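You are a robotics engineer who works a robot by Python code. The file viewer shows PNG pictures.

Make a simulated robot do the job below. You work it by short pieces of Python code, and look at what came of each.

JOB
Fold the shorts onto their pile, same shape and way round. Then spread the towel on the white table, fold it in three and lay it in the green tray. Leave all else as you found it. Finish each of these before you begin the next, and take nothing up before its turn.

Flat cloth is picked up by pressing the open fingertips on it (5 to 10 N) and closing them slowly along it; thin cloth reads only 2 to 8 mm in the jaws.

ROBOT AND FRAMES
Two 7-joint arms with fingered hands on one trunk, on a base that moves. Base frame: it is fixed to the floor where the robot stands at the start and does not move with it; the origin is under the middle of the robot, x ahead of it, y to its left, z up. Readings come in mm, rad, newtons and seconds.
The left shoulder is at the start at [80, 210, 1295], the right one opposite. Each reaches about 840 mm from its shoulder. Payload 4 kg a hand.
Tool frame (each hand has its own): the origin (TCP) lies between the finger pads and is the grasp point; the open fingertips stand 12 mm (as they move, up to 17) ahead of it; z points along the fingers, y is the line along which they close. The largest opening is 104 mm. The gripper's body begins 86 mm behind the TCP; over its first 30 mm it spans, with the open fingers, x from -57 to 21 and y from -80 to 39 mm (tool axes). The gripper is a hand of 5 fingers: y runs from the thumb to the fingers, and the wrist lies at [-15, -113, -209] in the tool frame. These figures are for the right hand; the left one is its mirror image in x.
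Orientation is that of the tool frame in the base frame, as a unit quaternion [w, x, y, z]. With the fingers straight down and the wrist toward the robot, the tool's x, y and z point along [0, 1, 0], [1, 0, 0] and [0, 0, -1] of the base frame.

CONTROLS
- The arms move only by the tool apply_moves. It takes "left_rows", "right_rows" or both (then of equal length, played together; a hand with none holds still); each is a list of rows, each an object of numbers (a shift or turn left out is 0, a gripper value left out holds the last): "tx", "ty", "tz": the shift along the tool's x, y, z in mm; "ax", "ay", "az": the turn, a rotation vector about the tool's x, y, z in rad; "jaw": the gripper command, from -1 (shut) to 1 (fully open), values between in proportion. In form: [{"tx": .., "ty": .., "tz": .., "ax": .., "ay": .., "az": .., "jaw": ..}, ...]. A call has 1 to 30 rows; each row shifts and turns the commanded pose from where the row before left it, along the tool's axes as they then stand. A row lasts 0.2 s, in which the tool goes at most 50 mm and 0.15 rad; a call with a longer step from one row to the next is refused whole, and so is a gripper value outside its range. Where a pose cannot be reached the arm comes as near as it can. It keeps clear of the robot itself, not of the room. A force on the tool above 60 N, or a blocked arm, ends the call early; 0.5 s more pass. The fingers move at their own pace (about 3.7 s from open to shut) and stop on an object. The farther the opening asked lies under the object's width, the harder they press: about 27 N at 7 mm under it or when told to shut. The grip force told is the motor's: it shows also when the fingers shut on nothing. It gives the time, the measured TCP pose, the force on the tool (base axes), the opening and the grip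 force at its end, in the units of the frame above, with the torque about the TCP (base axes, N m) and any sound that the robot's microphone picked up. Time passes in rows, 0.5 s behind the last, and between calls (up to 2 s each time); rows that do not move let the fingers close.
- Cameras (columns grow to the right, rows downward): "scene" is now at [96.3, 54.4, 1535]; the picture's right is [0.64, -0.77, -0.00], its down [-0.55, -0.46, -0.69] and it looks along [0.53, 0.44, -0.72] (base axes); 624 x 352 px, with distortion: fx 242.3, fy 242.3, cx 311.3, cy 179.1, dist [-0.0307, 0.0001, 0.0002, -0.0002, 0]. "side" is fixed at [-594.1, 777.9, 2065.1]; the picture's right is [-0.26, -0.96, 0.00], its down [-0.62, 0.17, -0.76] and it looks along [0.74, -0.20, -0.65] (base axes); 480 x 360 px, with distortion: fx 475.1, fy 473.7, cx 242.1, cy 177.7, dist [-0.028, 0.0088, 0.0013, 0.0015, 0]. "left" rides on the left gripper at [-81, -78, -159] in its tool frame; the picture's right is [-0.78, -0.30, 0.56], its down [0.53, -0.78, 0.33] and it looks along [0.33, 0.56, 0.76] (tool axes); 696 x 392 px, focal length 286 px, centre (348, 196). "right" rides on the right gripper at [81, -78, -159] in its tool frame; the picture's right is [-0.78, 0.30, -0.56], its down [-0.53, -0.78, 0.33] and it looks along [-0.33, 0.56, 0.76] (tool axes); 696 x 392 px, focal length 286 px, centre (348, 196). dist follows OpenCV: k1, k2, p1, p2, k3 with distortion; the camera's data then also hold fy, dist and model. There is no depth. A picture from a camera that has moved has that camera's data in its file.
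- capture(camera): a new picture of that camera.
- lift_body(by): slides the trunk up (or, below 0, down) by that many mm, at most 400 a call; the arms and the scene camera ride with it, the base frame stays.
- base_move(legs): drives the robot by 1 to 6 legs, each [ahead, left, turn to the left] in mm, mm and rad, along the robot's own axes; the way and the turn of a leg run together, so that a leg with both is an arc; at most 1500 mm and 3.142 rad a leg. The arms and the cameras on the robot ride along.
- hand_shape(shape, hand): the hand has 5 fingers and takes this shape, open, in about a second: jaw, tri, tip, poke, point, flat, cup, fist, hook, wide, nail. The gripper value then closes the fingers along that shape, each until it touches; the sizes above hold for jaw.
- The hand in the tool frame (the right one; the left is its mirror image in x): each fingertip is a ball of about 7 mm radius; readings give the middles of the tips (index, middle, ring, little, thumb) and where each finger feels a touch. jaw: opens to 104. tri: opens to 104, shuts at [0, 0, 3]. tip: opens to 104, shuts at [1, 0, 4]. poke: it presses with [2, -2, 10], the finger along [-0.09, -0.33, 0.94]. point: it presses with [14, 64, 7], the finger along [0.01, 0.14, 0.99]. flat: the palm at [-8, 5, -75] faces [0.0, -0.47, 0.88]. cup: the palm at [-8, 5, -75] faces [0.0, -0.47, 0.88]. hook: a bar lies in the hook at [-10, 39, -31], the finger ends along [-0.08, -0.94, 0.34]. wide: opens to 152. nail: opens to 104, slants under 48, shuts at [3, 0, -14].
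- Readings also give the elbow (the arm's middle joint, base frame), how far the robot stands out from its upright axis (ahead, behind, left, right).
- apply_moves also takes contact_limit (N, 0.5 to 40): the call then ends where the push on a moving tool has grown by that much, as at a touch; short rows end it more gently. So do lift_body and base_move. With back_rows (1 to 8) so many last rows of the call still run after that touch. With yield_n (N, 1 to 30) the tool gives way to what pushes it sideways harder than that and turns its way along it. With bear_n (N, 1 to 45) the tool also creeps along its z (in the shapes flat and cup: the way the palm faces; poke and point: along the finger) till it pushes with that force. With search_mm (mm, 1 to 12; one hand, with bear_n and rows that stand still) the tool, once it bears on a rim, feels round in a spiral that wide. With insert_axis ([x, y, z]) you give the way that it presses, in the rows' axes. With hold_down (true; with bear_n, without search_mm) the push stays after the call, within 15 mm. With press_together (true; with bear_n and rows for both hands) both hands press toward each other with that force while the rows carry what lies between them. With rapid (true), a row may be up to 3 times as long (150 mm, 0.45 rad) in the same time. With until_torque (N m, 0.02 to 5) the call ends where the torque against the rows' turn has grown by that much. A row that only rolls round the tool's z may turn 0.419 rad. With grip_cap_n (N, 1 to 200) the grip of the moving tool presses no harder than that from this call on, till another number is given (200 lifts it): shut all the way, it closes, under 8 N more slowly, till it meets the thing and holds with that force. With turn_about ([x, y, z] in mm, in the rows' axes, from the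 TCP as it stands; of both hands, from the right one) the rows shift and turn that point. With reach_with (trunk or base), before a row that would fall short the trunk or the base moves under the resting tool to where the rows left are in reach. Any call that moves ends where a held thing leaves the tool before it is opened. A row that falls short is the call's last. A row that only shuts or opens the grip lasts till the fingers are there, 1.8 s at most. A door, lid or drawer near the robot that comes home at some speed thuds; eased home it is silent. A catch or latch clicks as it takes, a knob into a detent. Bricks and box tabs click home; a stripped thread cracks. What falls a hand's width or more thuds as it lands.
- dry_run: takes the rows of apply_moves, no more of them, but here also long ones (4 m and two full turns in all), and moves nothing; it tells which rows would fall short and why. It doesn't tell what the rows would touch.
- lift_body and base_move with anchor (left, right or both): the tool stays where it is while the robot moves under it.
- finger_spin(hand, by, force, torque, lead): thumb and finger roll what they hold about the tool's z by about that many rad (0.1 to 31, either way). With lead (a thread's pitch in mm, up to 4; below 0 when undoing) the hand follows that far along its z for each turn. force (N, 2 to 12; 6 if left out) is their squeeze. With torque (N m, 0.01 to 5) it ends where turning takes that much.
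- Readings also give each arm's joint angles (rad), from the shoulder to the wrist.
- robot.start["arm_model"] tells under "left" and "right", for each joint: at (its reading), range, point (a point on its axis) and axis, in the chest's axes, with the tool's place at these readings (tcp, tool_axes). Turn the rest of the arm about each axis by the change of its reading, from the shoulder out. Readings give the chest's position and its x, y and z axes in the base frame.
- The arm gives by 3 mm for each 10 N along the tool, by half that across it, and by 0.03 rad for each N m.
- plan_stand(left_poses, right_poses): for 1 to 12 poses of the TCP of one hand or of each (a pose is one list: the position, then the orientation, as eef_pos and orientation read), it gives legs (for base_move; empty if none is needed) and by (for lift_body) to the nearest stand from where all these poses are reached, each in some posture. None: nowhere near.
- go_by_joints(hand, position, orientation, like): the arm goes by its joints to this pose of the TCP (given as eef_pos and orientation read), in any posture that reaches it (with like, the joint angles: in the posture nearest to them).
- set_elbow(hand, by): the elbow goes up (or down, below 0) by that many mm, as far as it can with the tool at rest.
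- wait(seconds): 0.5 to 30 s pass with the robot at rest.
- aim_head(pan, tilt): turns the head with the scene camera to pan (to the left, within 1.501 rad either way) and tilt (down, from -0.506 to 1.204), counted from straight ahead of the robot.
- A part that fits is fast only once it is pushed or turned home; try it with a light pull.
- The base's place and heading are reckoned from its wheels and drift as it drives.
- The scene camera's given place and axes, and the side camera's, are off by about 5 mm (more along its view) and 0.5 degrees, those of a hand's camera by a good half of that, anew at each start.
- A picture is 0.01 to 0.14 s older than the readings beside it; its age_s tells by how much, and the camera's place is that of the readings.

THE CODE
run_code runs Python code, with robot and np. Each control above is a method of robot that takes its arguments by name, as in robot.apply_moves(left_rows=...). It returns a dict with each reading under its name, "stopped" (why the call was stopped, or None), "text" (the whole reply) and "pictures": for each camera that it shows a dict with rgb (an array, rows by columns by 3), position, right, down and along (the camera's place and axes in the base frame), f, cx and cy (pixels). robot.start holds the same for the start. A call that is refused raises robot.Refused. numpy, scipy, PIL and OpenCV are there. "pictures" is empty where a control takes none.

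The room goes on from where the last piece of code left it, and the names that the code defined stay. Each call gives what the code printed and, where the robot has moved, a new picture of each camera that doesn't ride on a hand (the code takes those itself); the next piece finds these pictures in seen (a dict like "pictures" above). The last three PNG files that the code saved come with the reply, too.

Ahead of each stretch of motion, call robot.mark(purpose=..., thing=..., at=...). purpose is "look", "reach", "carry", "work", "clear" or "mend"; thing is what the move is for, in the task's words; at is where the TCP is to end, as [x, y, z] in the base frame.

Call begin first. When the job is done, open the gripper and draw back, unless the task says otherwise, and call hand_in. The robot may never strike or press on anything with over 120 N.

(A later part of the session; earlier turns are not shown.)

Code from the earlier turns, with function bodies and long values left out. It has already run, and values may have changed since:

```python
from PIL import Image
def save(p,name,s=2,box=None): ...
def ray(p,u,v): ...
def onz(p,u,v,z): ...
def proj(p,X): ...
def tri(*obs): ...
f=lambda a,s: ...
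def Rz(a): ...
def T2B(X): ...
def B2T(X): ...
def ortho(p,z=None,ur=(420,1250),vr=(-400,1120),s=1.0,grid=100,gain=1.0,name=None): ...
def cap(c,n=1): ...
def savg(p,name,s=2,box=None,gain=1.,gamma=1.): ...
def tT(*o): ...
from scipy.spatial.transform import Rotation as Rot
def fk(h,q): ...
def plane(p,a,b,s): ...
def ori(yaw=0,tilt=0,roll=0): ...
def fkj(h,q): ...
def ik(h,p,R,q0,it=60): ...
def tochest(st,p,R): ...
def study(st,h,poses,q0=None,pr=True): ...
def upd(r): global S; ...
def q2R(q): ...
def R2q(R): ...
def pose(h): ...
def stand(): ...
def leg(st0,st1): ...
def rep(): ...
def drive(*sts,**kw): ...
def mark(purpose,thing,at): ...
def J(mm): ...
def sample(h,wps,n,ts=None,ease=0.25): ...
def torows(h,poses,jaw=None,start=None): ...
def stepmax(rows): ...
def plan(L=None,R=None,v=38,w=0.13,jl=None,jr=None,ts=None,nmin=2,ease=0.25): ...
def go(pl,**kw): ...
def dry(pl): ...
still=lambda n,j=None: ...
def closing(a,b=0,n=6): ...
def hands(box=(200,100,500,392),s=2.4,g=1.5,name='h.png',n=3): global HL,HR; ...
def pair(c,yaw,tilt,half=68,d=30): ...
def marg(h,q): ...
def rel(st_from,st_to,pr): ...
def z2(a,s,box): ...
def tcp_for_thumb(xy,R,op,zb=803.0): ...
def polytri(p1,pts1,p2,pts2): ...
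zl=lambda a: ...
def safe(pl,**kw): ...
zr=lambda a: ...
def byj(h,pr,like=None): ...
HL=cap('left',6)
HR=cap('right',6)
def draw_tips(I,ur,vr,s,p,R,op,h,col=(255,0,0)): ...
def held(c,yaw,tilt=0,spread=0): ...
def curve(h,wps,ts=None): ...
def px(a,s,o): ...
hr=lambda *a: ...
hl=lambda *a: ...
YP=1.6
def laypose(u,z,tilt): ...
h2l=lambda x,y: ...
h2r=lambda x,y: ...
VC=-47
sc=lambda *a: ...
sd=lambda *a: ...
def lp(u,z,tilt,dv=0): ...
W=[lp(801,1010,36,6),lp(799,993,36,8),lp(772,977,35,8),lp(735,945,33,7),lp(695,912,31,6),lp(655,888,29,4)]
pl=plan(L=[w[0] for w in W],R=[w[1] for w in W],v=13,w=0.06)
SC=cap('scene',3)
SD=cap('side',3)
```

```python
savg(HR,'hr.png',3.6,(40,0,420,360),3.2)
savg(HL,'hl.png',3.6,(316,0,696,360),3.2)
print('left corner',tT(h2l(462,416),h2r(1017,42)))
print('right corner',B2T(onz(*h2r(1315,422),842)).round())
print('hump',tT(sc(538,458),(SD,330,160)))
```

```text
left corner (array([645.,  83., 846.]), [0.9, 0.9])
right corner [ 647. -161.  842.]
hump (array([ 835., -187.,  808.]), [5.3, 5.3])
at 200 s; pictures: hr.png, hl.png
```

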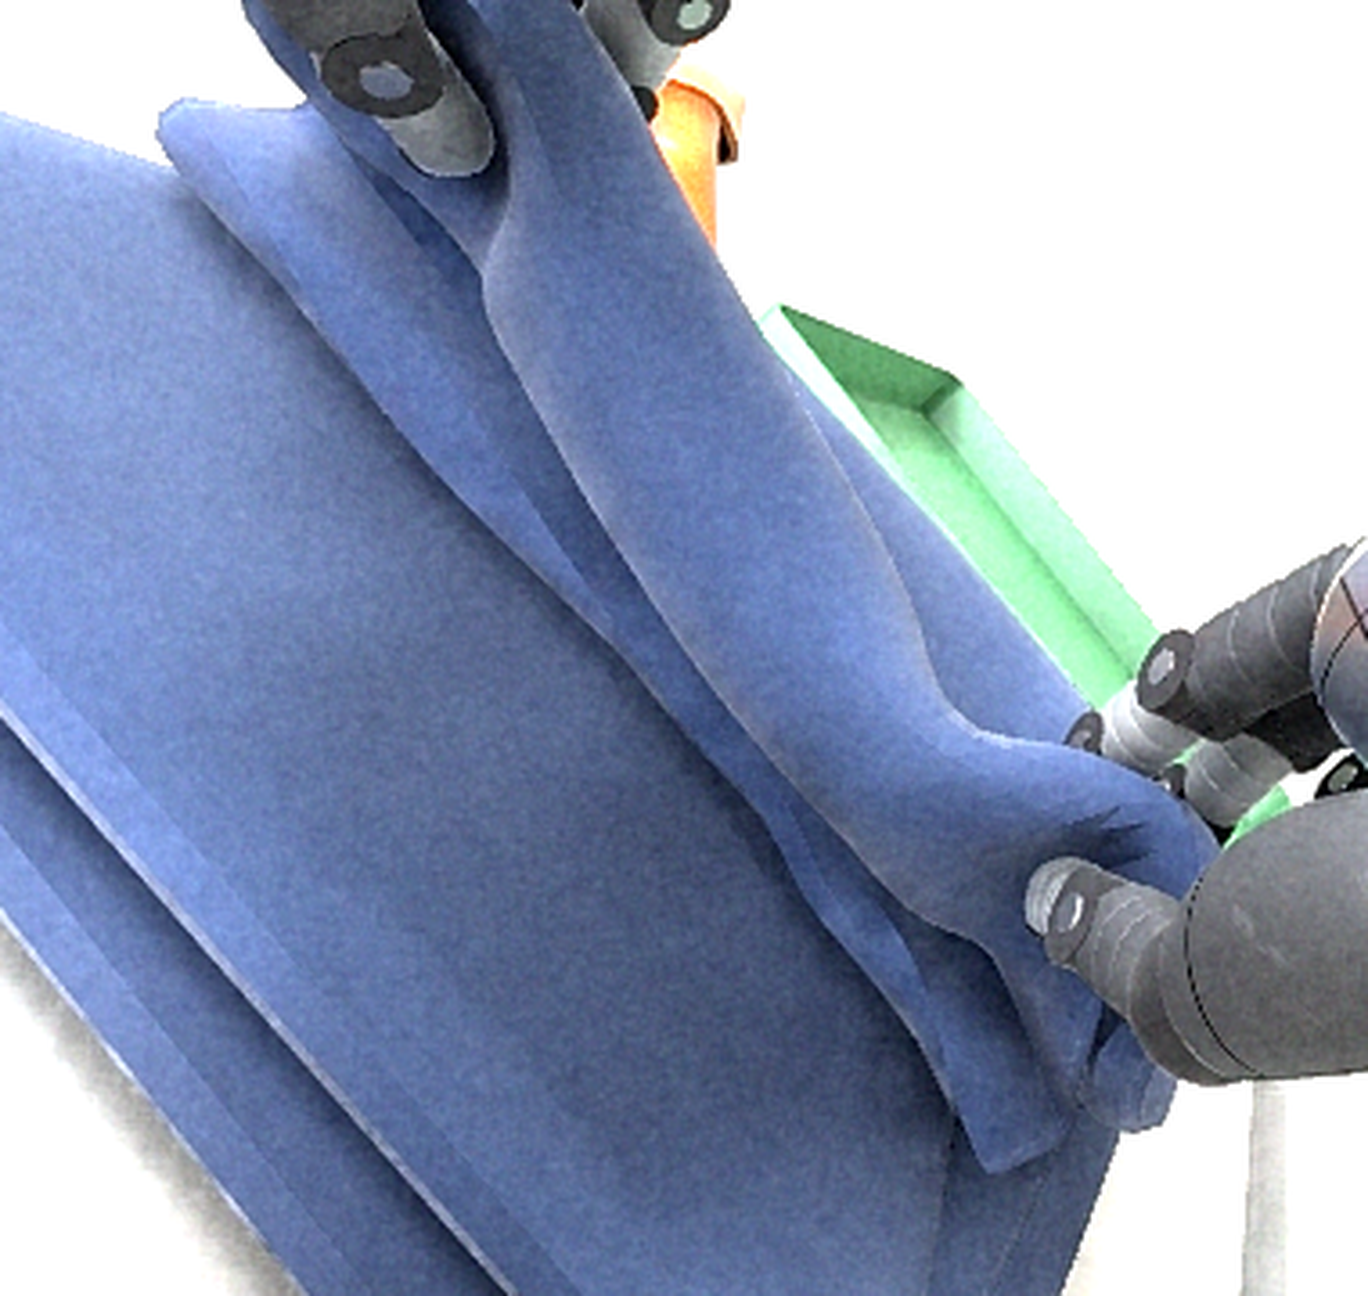

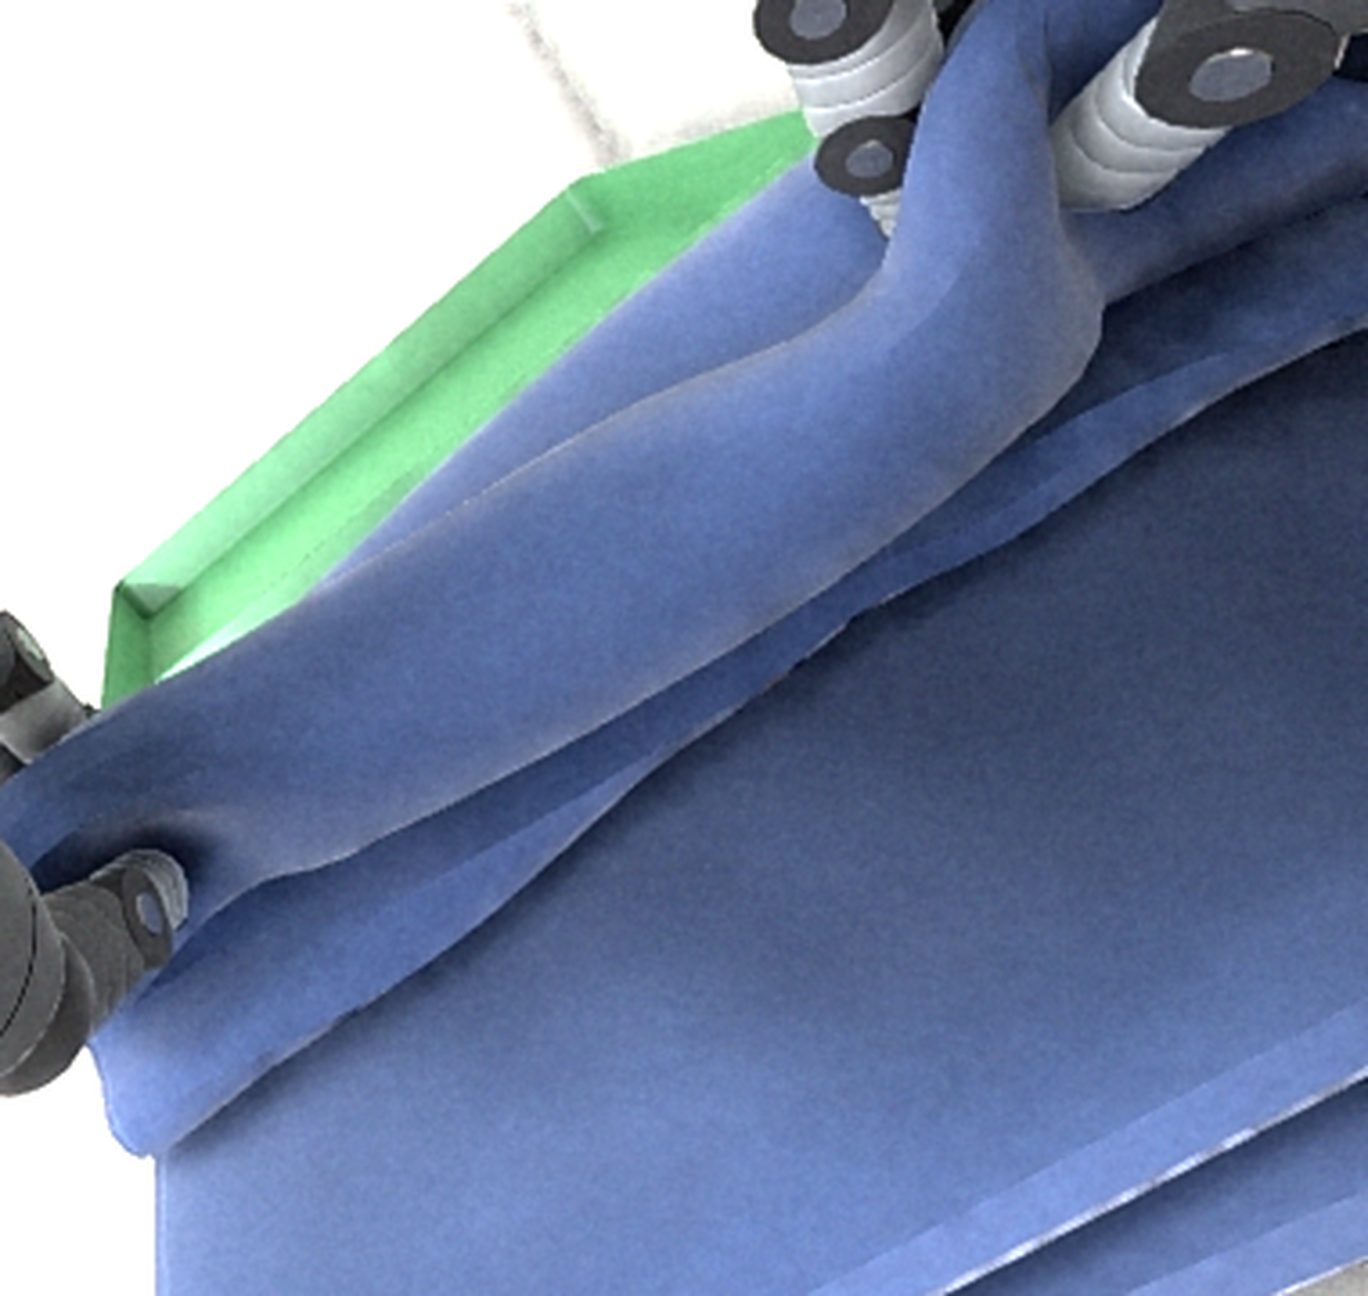

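```python
W=[lp(625,880,27,3),lp(603,872,25,2)]
pl=plan(L=[w[0] for w in W],R=[w[1] for w in W],v=10,w=0.06)
r=safe(pl); rep()
hands(box=(0,0,696,392),s=1.3,g=2.2)
SC=cap('scene',3); SD=cap('side',3)
savg(SC,'sc.png',7,(250,80,400,210),1.9)
savg(SD,'sd.png',9,(260,140,380,240),1.9)
```

```text
t 201.6 stopped None stand [ 137.3   57.4   -6.5 1295.8]
left [601.   45.9 872. ] z [ 0.55 -0.   -0.83] y [ 0.83 -0.1   0.55] F [-1.8 -1.5 -1.4] open 9.2 grip 27.1 elb [ 124.  205. 1023.] q [ 0.67 -0.39 -1.    1.59 -1.5  -0.42  1.22]
right [ 605.7 -135.5  871.9] z [ 0.52  0.08 -0.85] y [0.76 0.41 0.5 ] F [ 0.4  2.  -0.4] open 2.2 grip 27.0 elb [ 118. -167. 1004.] q [-0.29 -0.18  0.33  1.65  1.04 -0.56 -1.27]
at 202 s; pictures: scene, side, h.png, sc.png, sd.png
```

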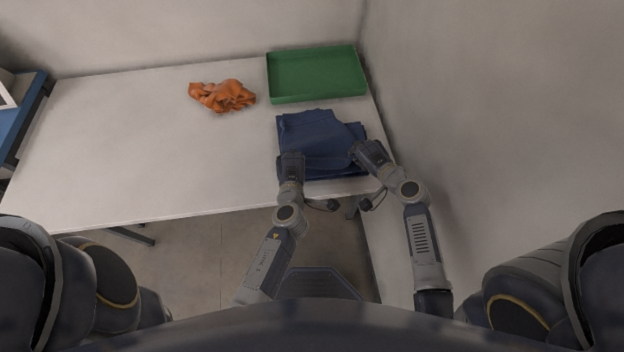

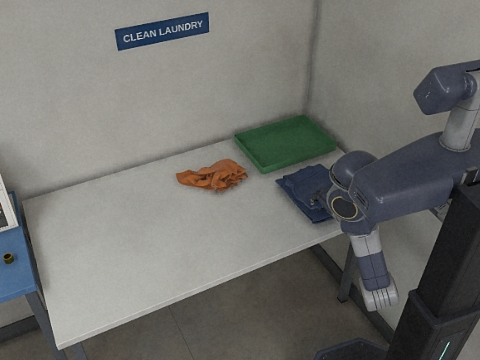

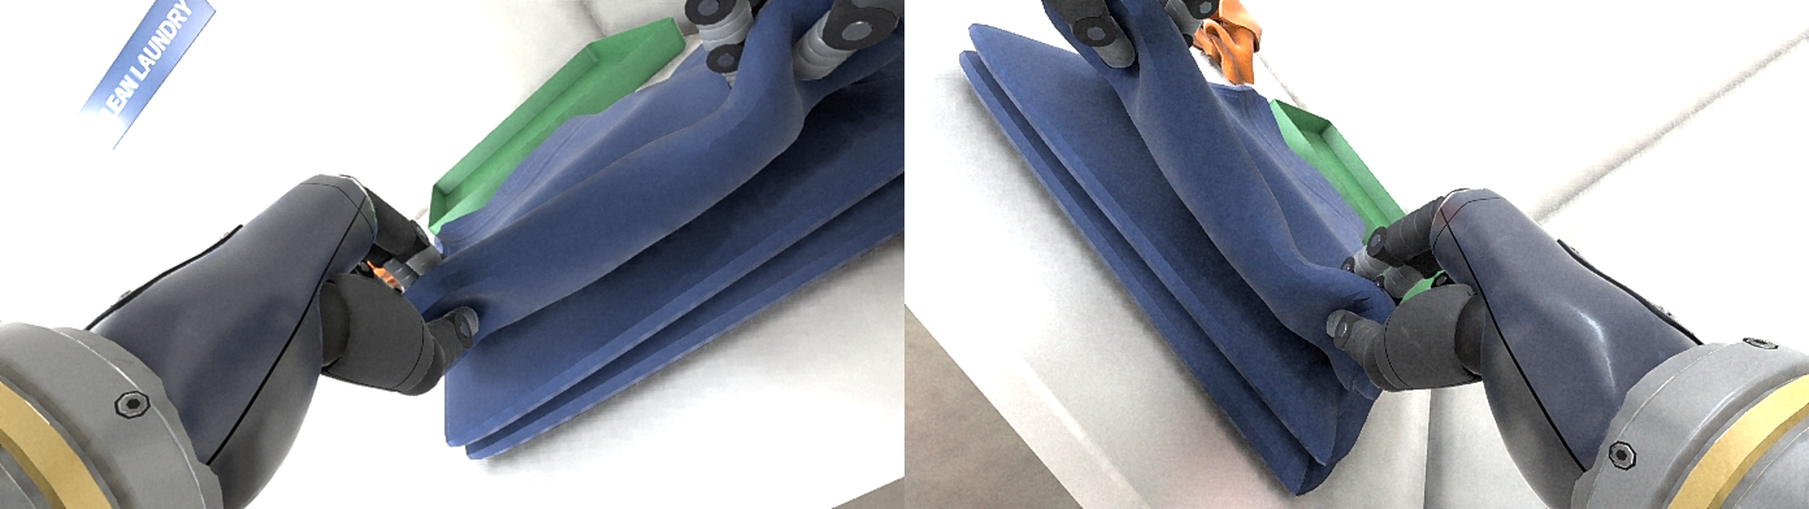

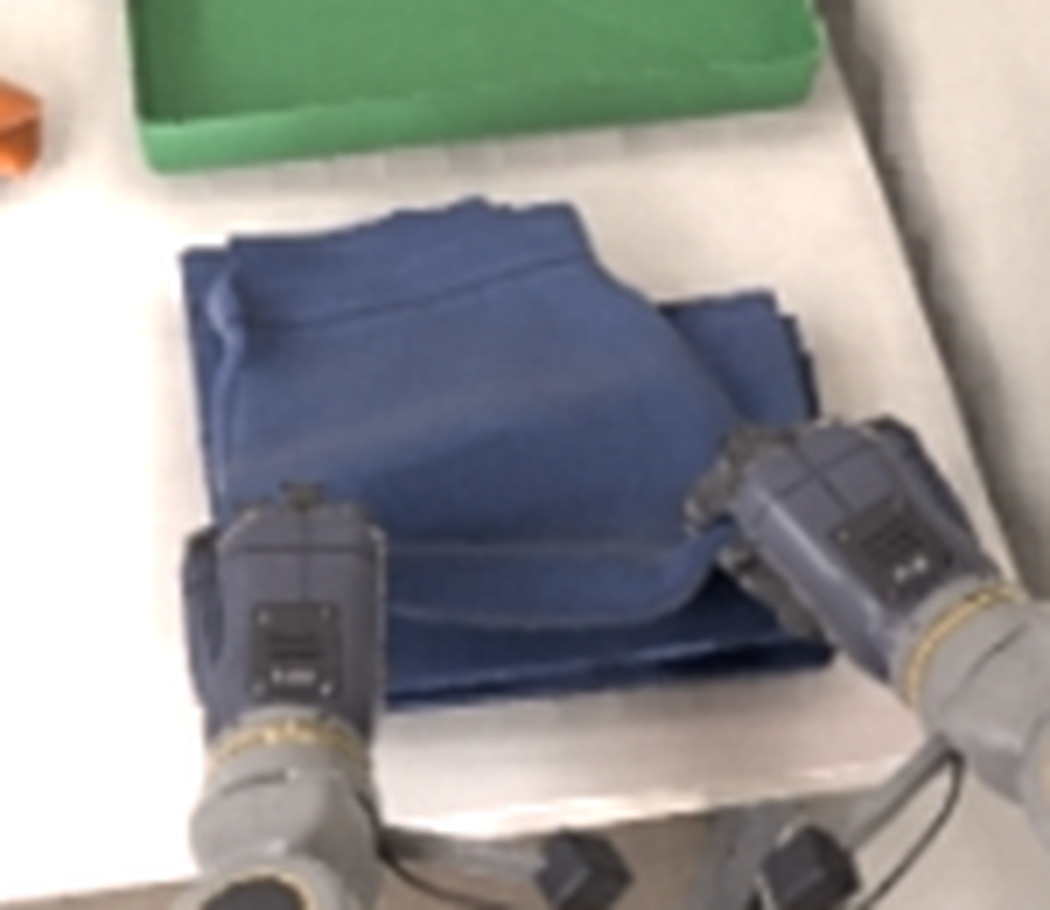

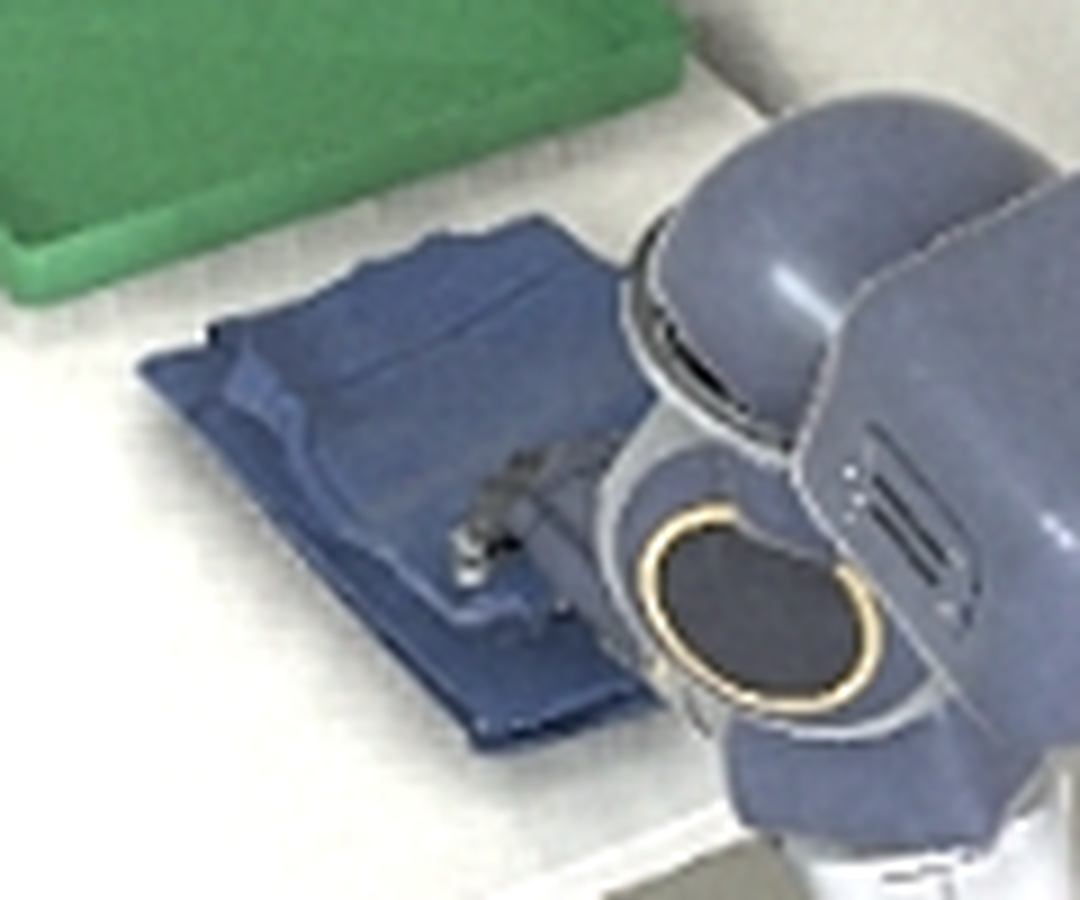

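```python
print('top near-left',tT(h2l(452,446),h2r(975,25)))
print('low near-left',tT(h2l(472,460),h2r(962,55)))
print('top near-right',B2T(onz(*h2r(1322,466),840)).round(),'low',B2T(onz(*h2r(1297,494),815)).round())
print('crest mid', tT(h2l(640,245),h2r(1215,240)))
ur=(500,900);vr=(-260,160);s=1.45
A=ortho(SC,845,ur,vr,s,50,2.0);B=ortho(HL,840,ur,vr,s,50,2.4);C=ortho(HR,840,ur,vr,s,50,2.4)
Image.fromarray(np.hstack([np.array(A),np.array(B),np.array(C)])).save('o.png')
```

```text
top near-left (array([575.,  85., 832.]), [1.0, 1.0])
low near-left (array([578.,  88., 812.]), [0.3, 0.3])
top near-right [ 561. -170.  840.] low [ 565. -178.  815.]
crest mid (array([623., -50., 830.]), [1.5, 1.5])
at 202 s; pictures: o.png
```

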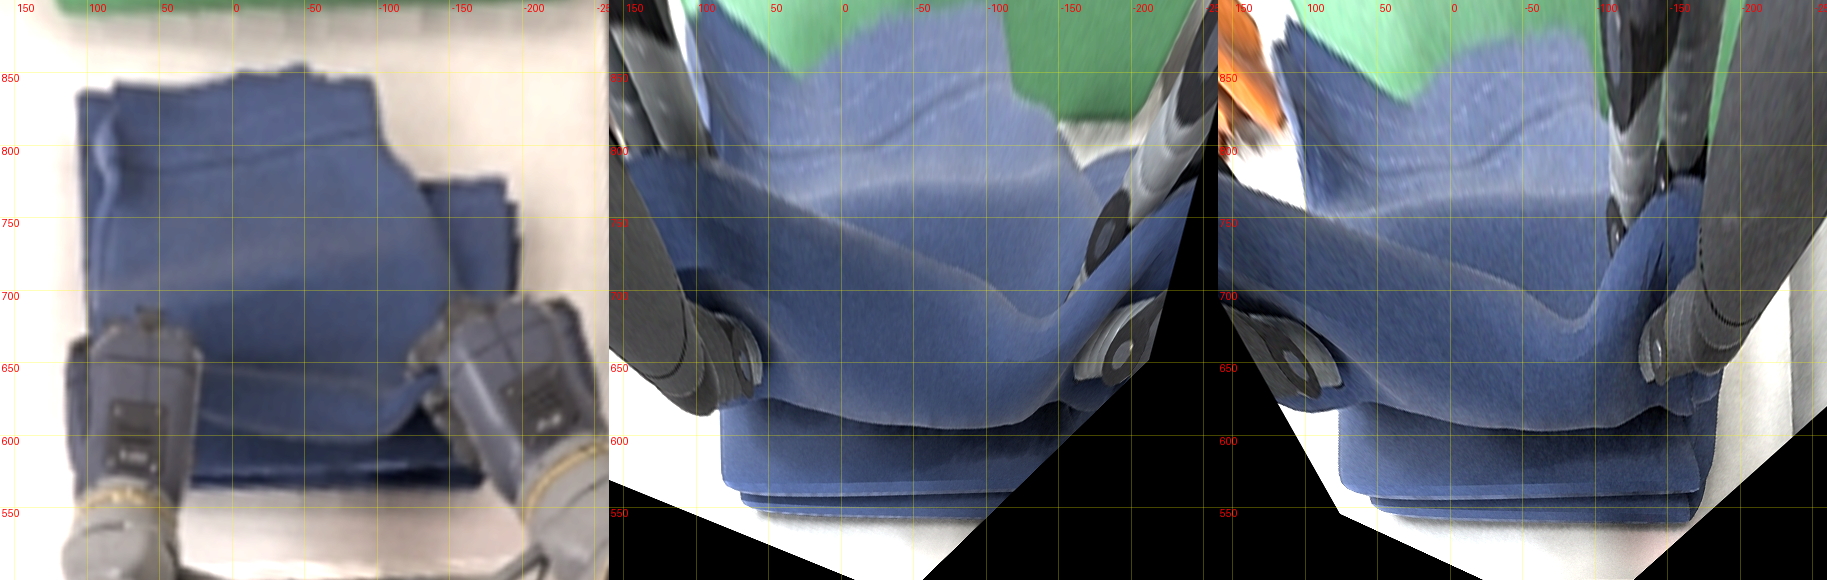

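```python
a=lp(592,861,25,2)
r=safe(plan(L=[a[0]],R=[a[1]],v=8)); rep()
mark('clear','shorts',(545,-136,940))
rowsL=[dict(ty=3.2,jaw=J(x)) for x in np.linspace(9,56,6)[1:]]+[dict(tx=0.)]*2
rowsR=[dict(ty=3.2,jaw=J(x)) for x in np.linspace(9,56,6)[1:]]+[dict(tx=0.)]*2
r=upd(robot.apply_moves(left_rows=rowsL,right_rows=rowsR)); rep()
hands(box=(0,0,696,392),s=1.3,g=2.2)
```

```text
t 202.6 stopped None stand [ 137.3   57.4   -6.5 1295.8]
left [589.2  45.2 861.1] z [ 0.55 -0.   -0.84] y [ 0.83 -0.1   0.54] F [0.4 0.8 0. ] open 9.2 grip 26.9 elb [ 116.  208. 1026.] q [ 0.62 -0.41 -0.96  1.57 -1.57 -0.43  1.3 ]
right [ 594.7 -136.3  860.5] z [ 0.52  0.07 -0.85] y [0.76 0.42 0.5 ] F [0.9 0.7 0.4] open 2.2 grip 27.0 elb [ 107. -170. 1007.] q [-0.3  -0.22  0.33  1.64  1.1  -0.52 -1.33]
t 204.2 stopped None stand [ 137.2   57.4   -6.5 1295.3]
left [601.7  43.5 870.1] z [ 0.55 -0.   -0.84] y [ 0.83 -0.1   0.54] F [-0.9 -0.2 -1. ] open 55.6 grip 0.1 elb [ 125.  202. 1022.] q [ 0.7  -0.39 -1.03  1.58 -1.48 -0.43  1.19]
right [ 606.6 -129.   869.1] z [ 0.52  0.07 -0.85] y [0.76 0.41 0.5 ] F [-0.1  0.6 -0.2] open 53.3 grip 0.1 elb [ 118. -168. 1004.] q [-0.3  -0.18  0.31  1.64  1.   -0.53 -1.24]
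at 204 s; pictures: scene, side, h.png
```

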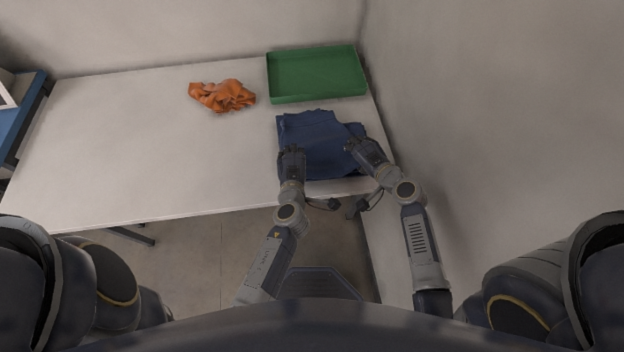

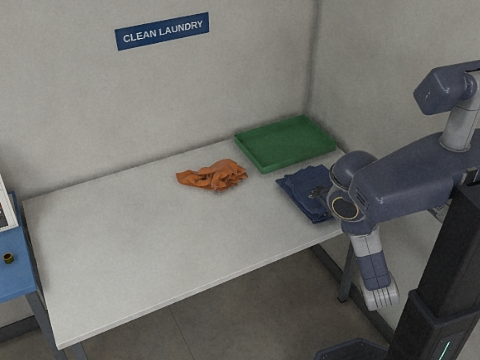

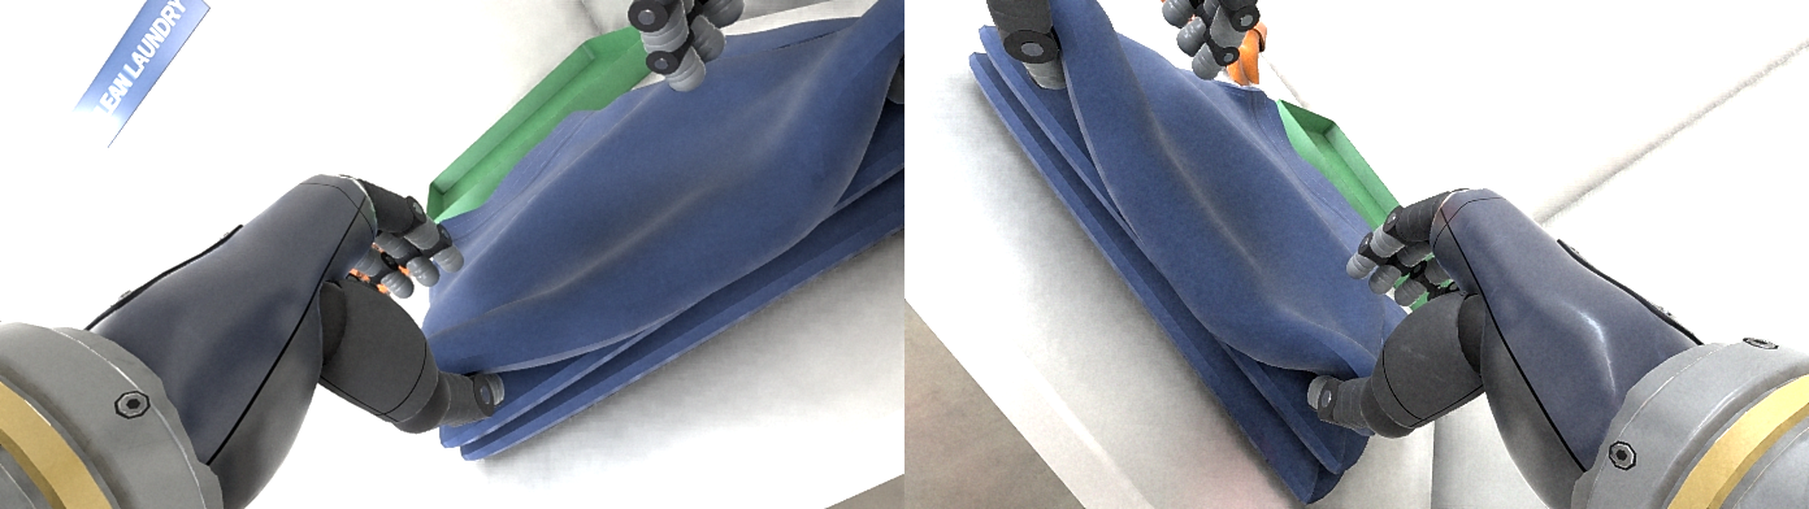

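```python
pL,RL=pose('left');pR,RR=pose('right')
def rt(R,deg): return Rot.from_euler('y',deg,degrees=True).as_matrix()@R   # +deg: less tilt
L=[(pL+[-26,0,4],RL),(pL+[-44,3,30],rt(RL,5)),(pL+[-40,15,110],rt(RL,14))]
R=[(pR+[-26,-3,4],RR),(pR+[-44,-6,30],rt(RR,5)),(pR+[-40,-6,110],rt(RR,14))]
r=safe(plan(L=L,R=R,v=16,w=0.08)); rep()
hands(box=(0,0,696,392),s=1.3,g=2.0)
SC=cap('scene',3); SD=cap('side',3)
savg(SC,'sc.png',7,(250,80,400,210),1.9)
savg(SD,'sd.png',9,(260,140,380,240),1.9)
```

```text
t 207.5 stopped None stand [ 137.3   57.4   -6.5 1295.5]
left [562.5  59.7 979. ] z [ 0.33 -0.01 -0.94] y [ 0.94 -0.11  0.33] F [-1.1 -0.5  0.2] open 56.0 grip 0.0 elb [ 160.  234. 1006.] q [ 0.62 -0.25 -1.2   2.07 -0.72 -1.09  0.49]
right [ 565.9 -135.2  978.3] z [ 0.3   0.07 -0.95] y [0.86 0.41 0.3 ] F [1.1 1.1 0.7] open 53.3 grip 0.0 elb [ 155. -158.  997.] q [-0.22 -0.06  0.32  2.07  0.53 -1.21 -0.64]
at 208 s; pictures: scene, side, h.png, sc.png, sd.png
```

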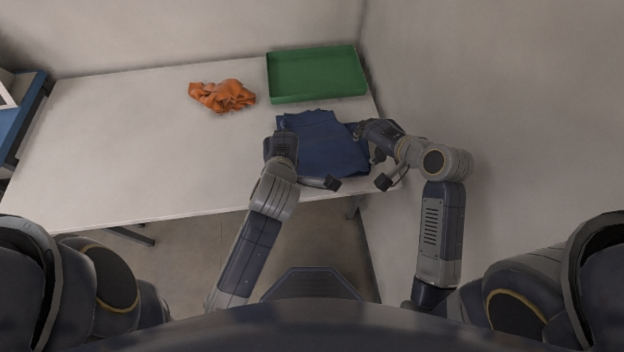

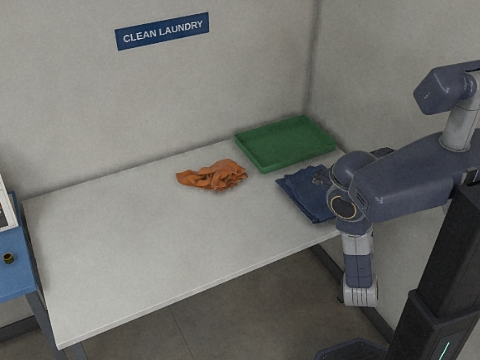

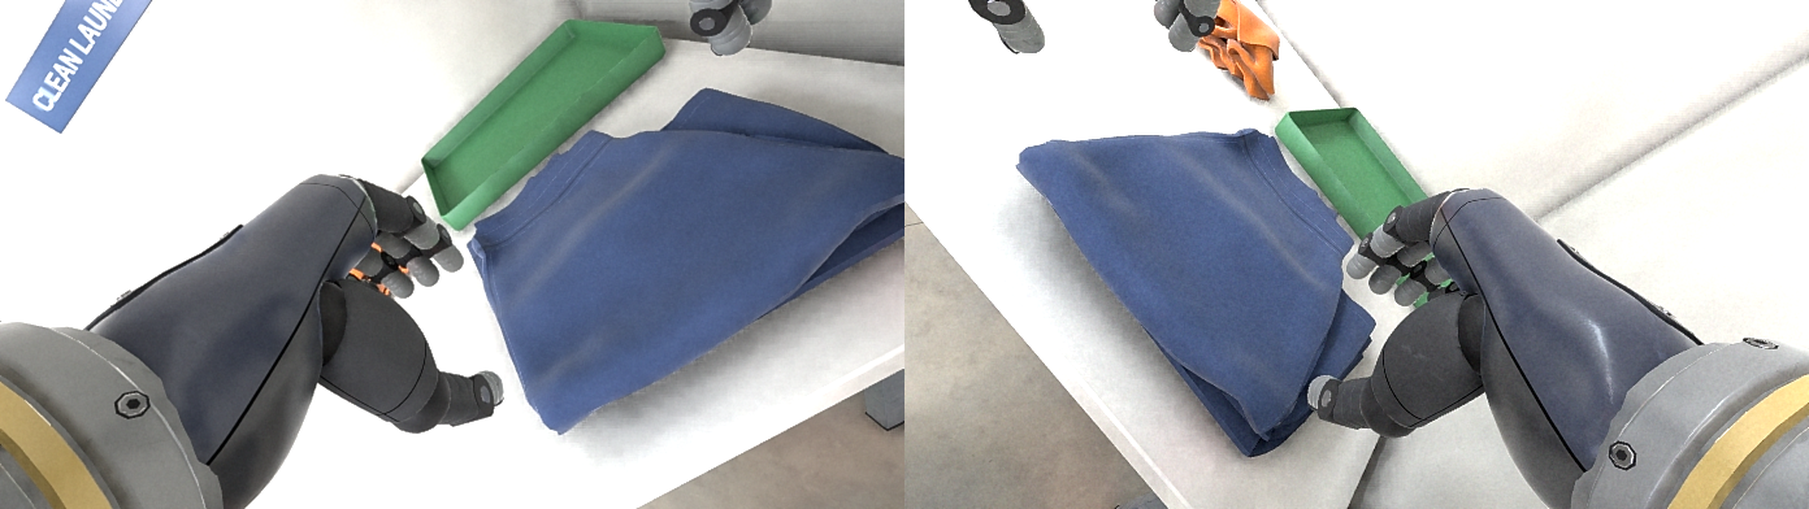

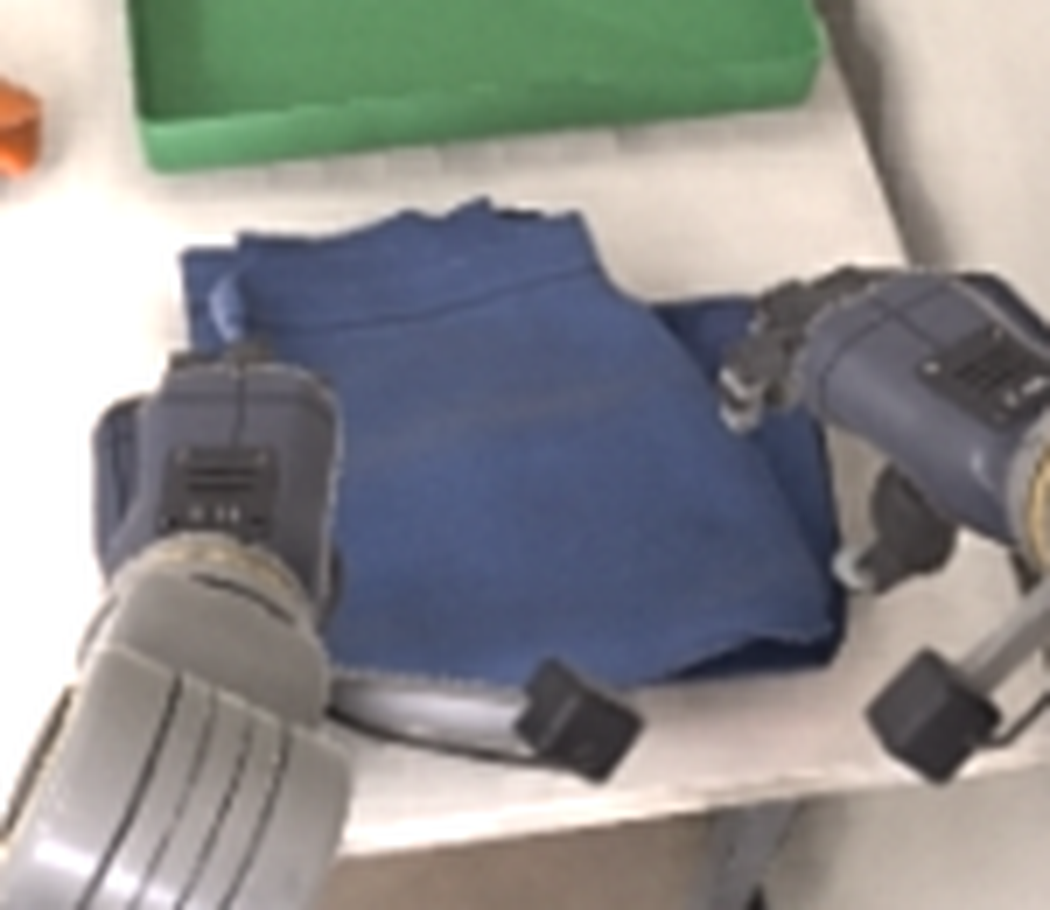

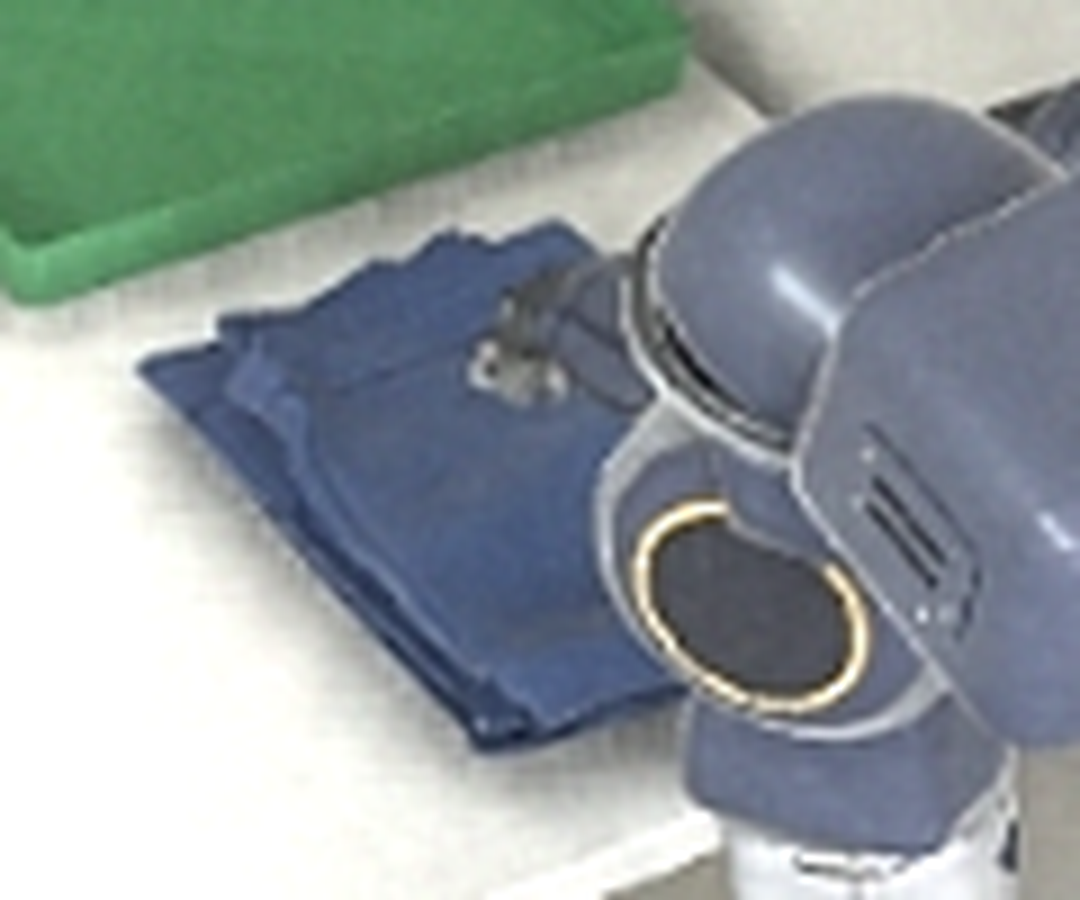

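```python
ur=(500,900);vr=(-260,160);s=1.45
A=ortho(SC,850,ur,vr,s,50,2.0);B=ortho(HL,850,ur,vr,s,50,2.4);C=ortho(HR,850,ur,vr,s,50,2.4)
Image.fromarray(np.hstack([np.array(A),np.array(B),np.array(C)])).save('o.png')
savg(HL,'hl.png',4,(340,40,696,350),2.6)
savg(HR,'hr.png',4,(70,70,400,370),2.6)
```

```text
at 208 s; pictures: o.png, hl.png, hr.png
```

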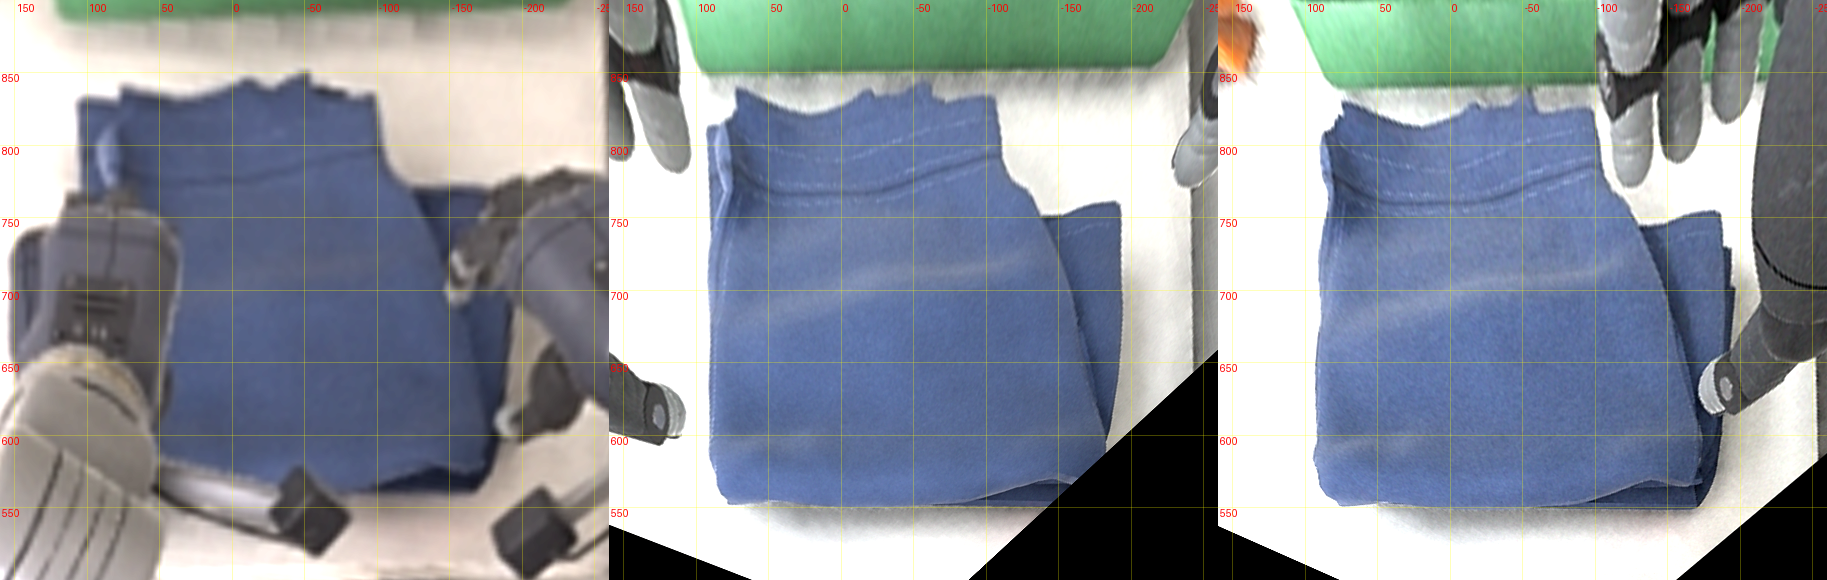

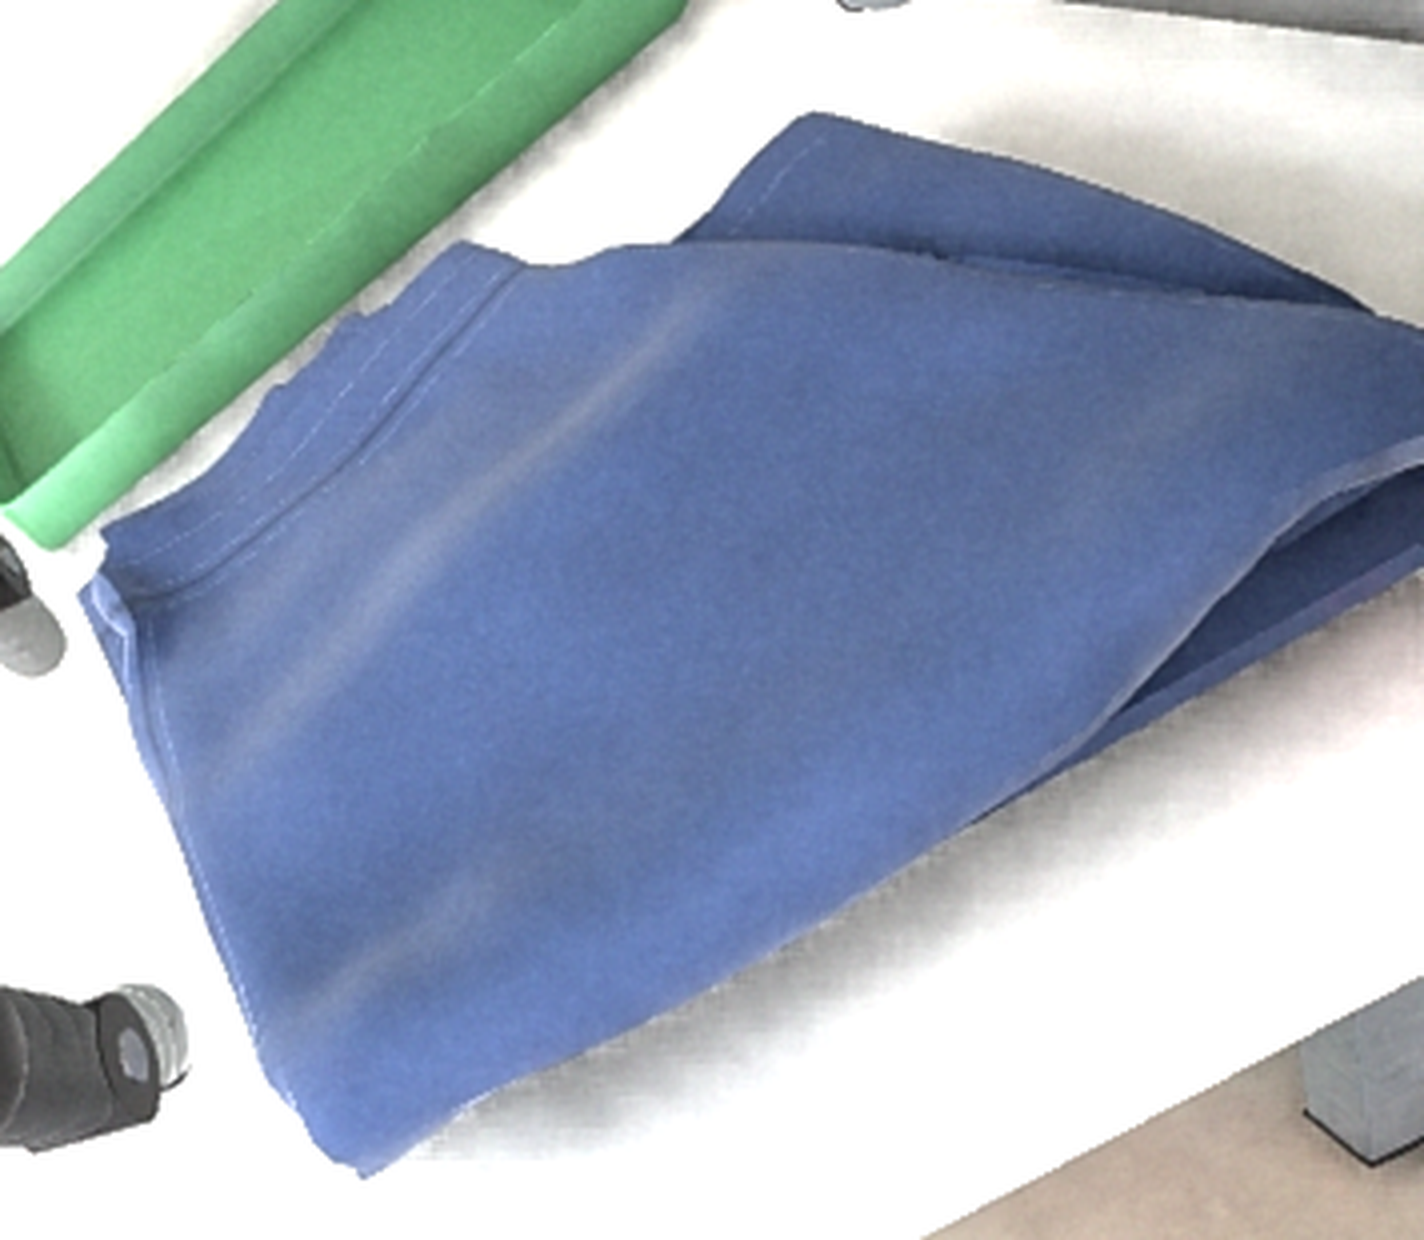

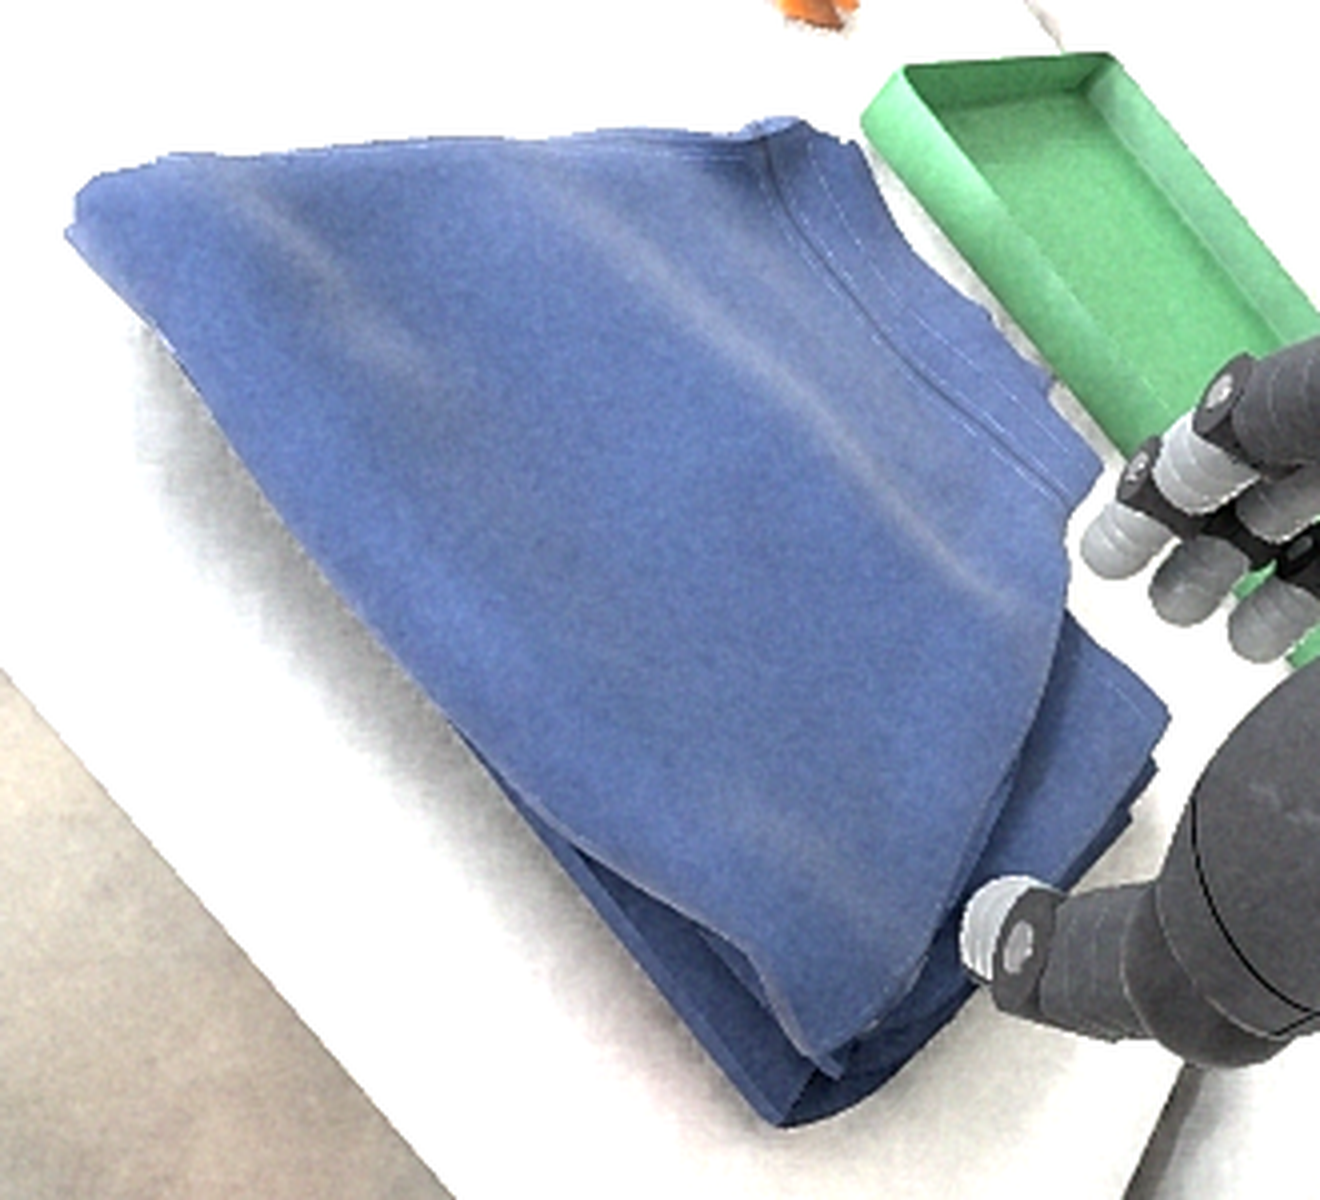

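```python
mark('reach','towel',(1085,450,900))
r=drive((345,372,1.5)); rep()
hands(box=(0,0,696,392),s=1.3,g=1.2)
SC=cap('scene',4); SD=cap('side',4)
savg(SC,'sc.png',2.4,None,1.3)
savg(SD,'sd.png',3,None,1.3)
```

```text
t 210.5 stopped None stand [ 347.3  366.6    1.3 1295.5]
left [770.7 429.5 978.8] z [ 0.33  0.04 -0.94] y [0.94 0.02 0.33] F [-1.   0.2 -1.3] open 56.0 grip 0.0 elb [ 347.  547. 1006.] q [ 0.62 -0.25 -1.2   2.07 -0.72 -1.09  0.49]
right [801.5 237.  978.8] z [ 0.28  0.11 -0.95] y [0.79 0.53 0.3 ] F [ 0.2  1.  -0.4] open 53.3 grip 0.1 elb [399. 157. 997.] q [-0.22 -0.05  0.32  2.07  0.53 -1.21 -0.64]
at 210 s; pictures: scene, side, h.png, sc.png, sd.png
```

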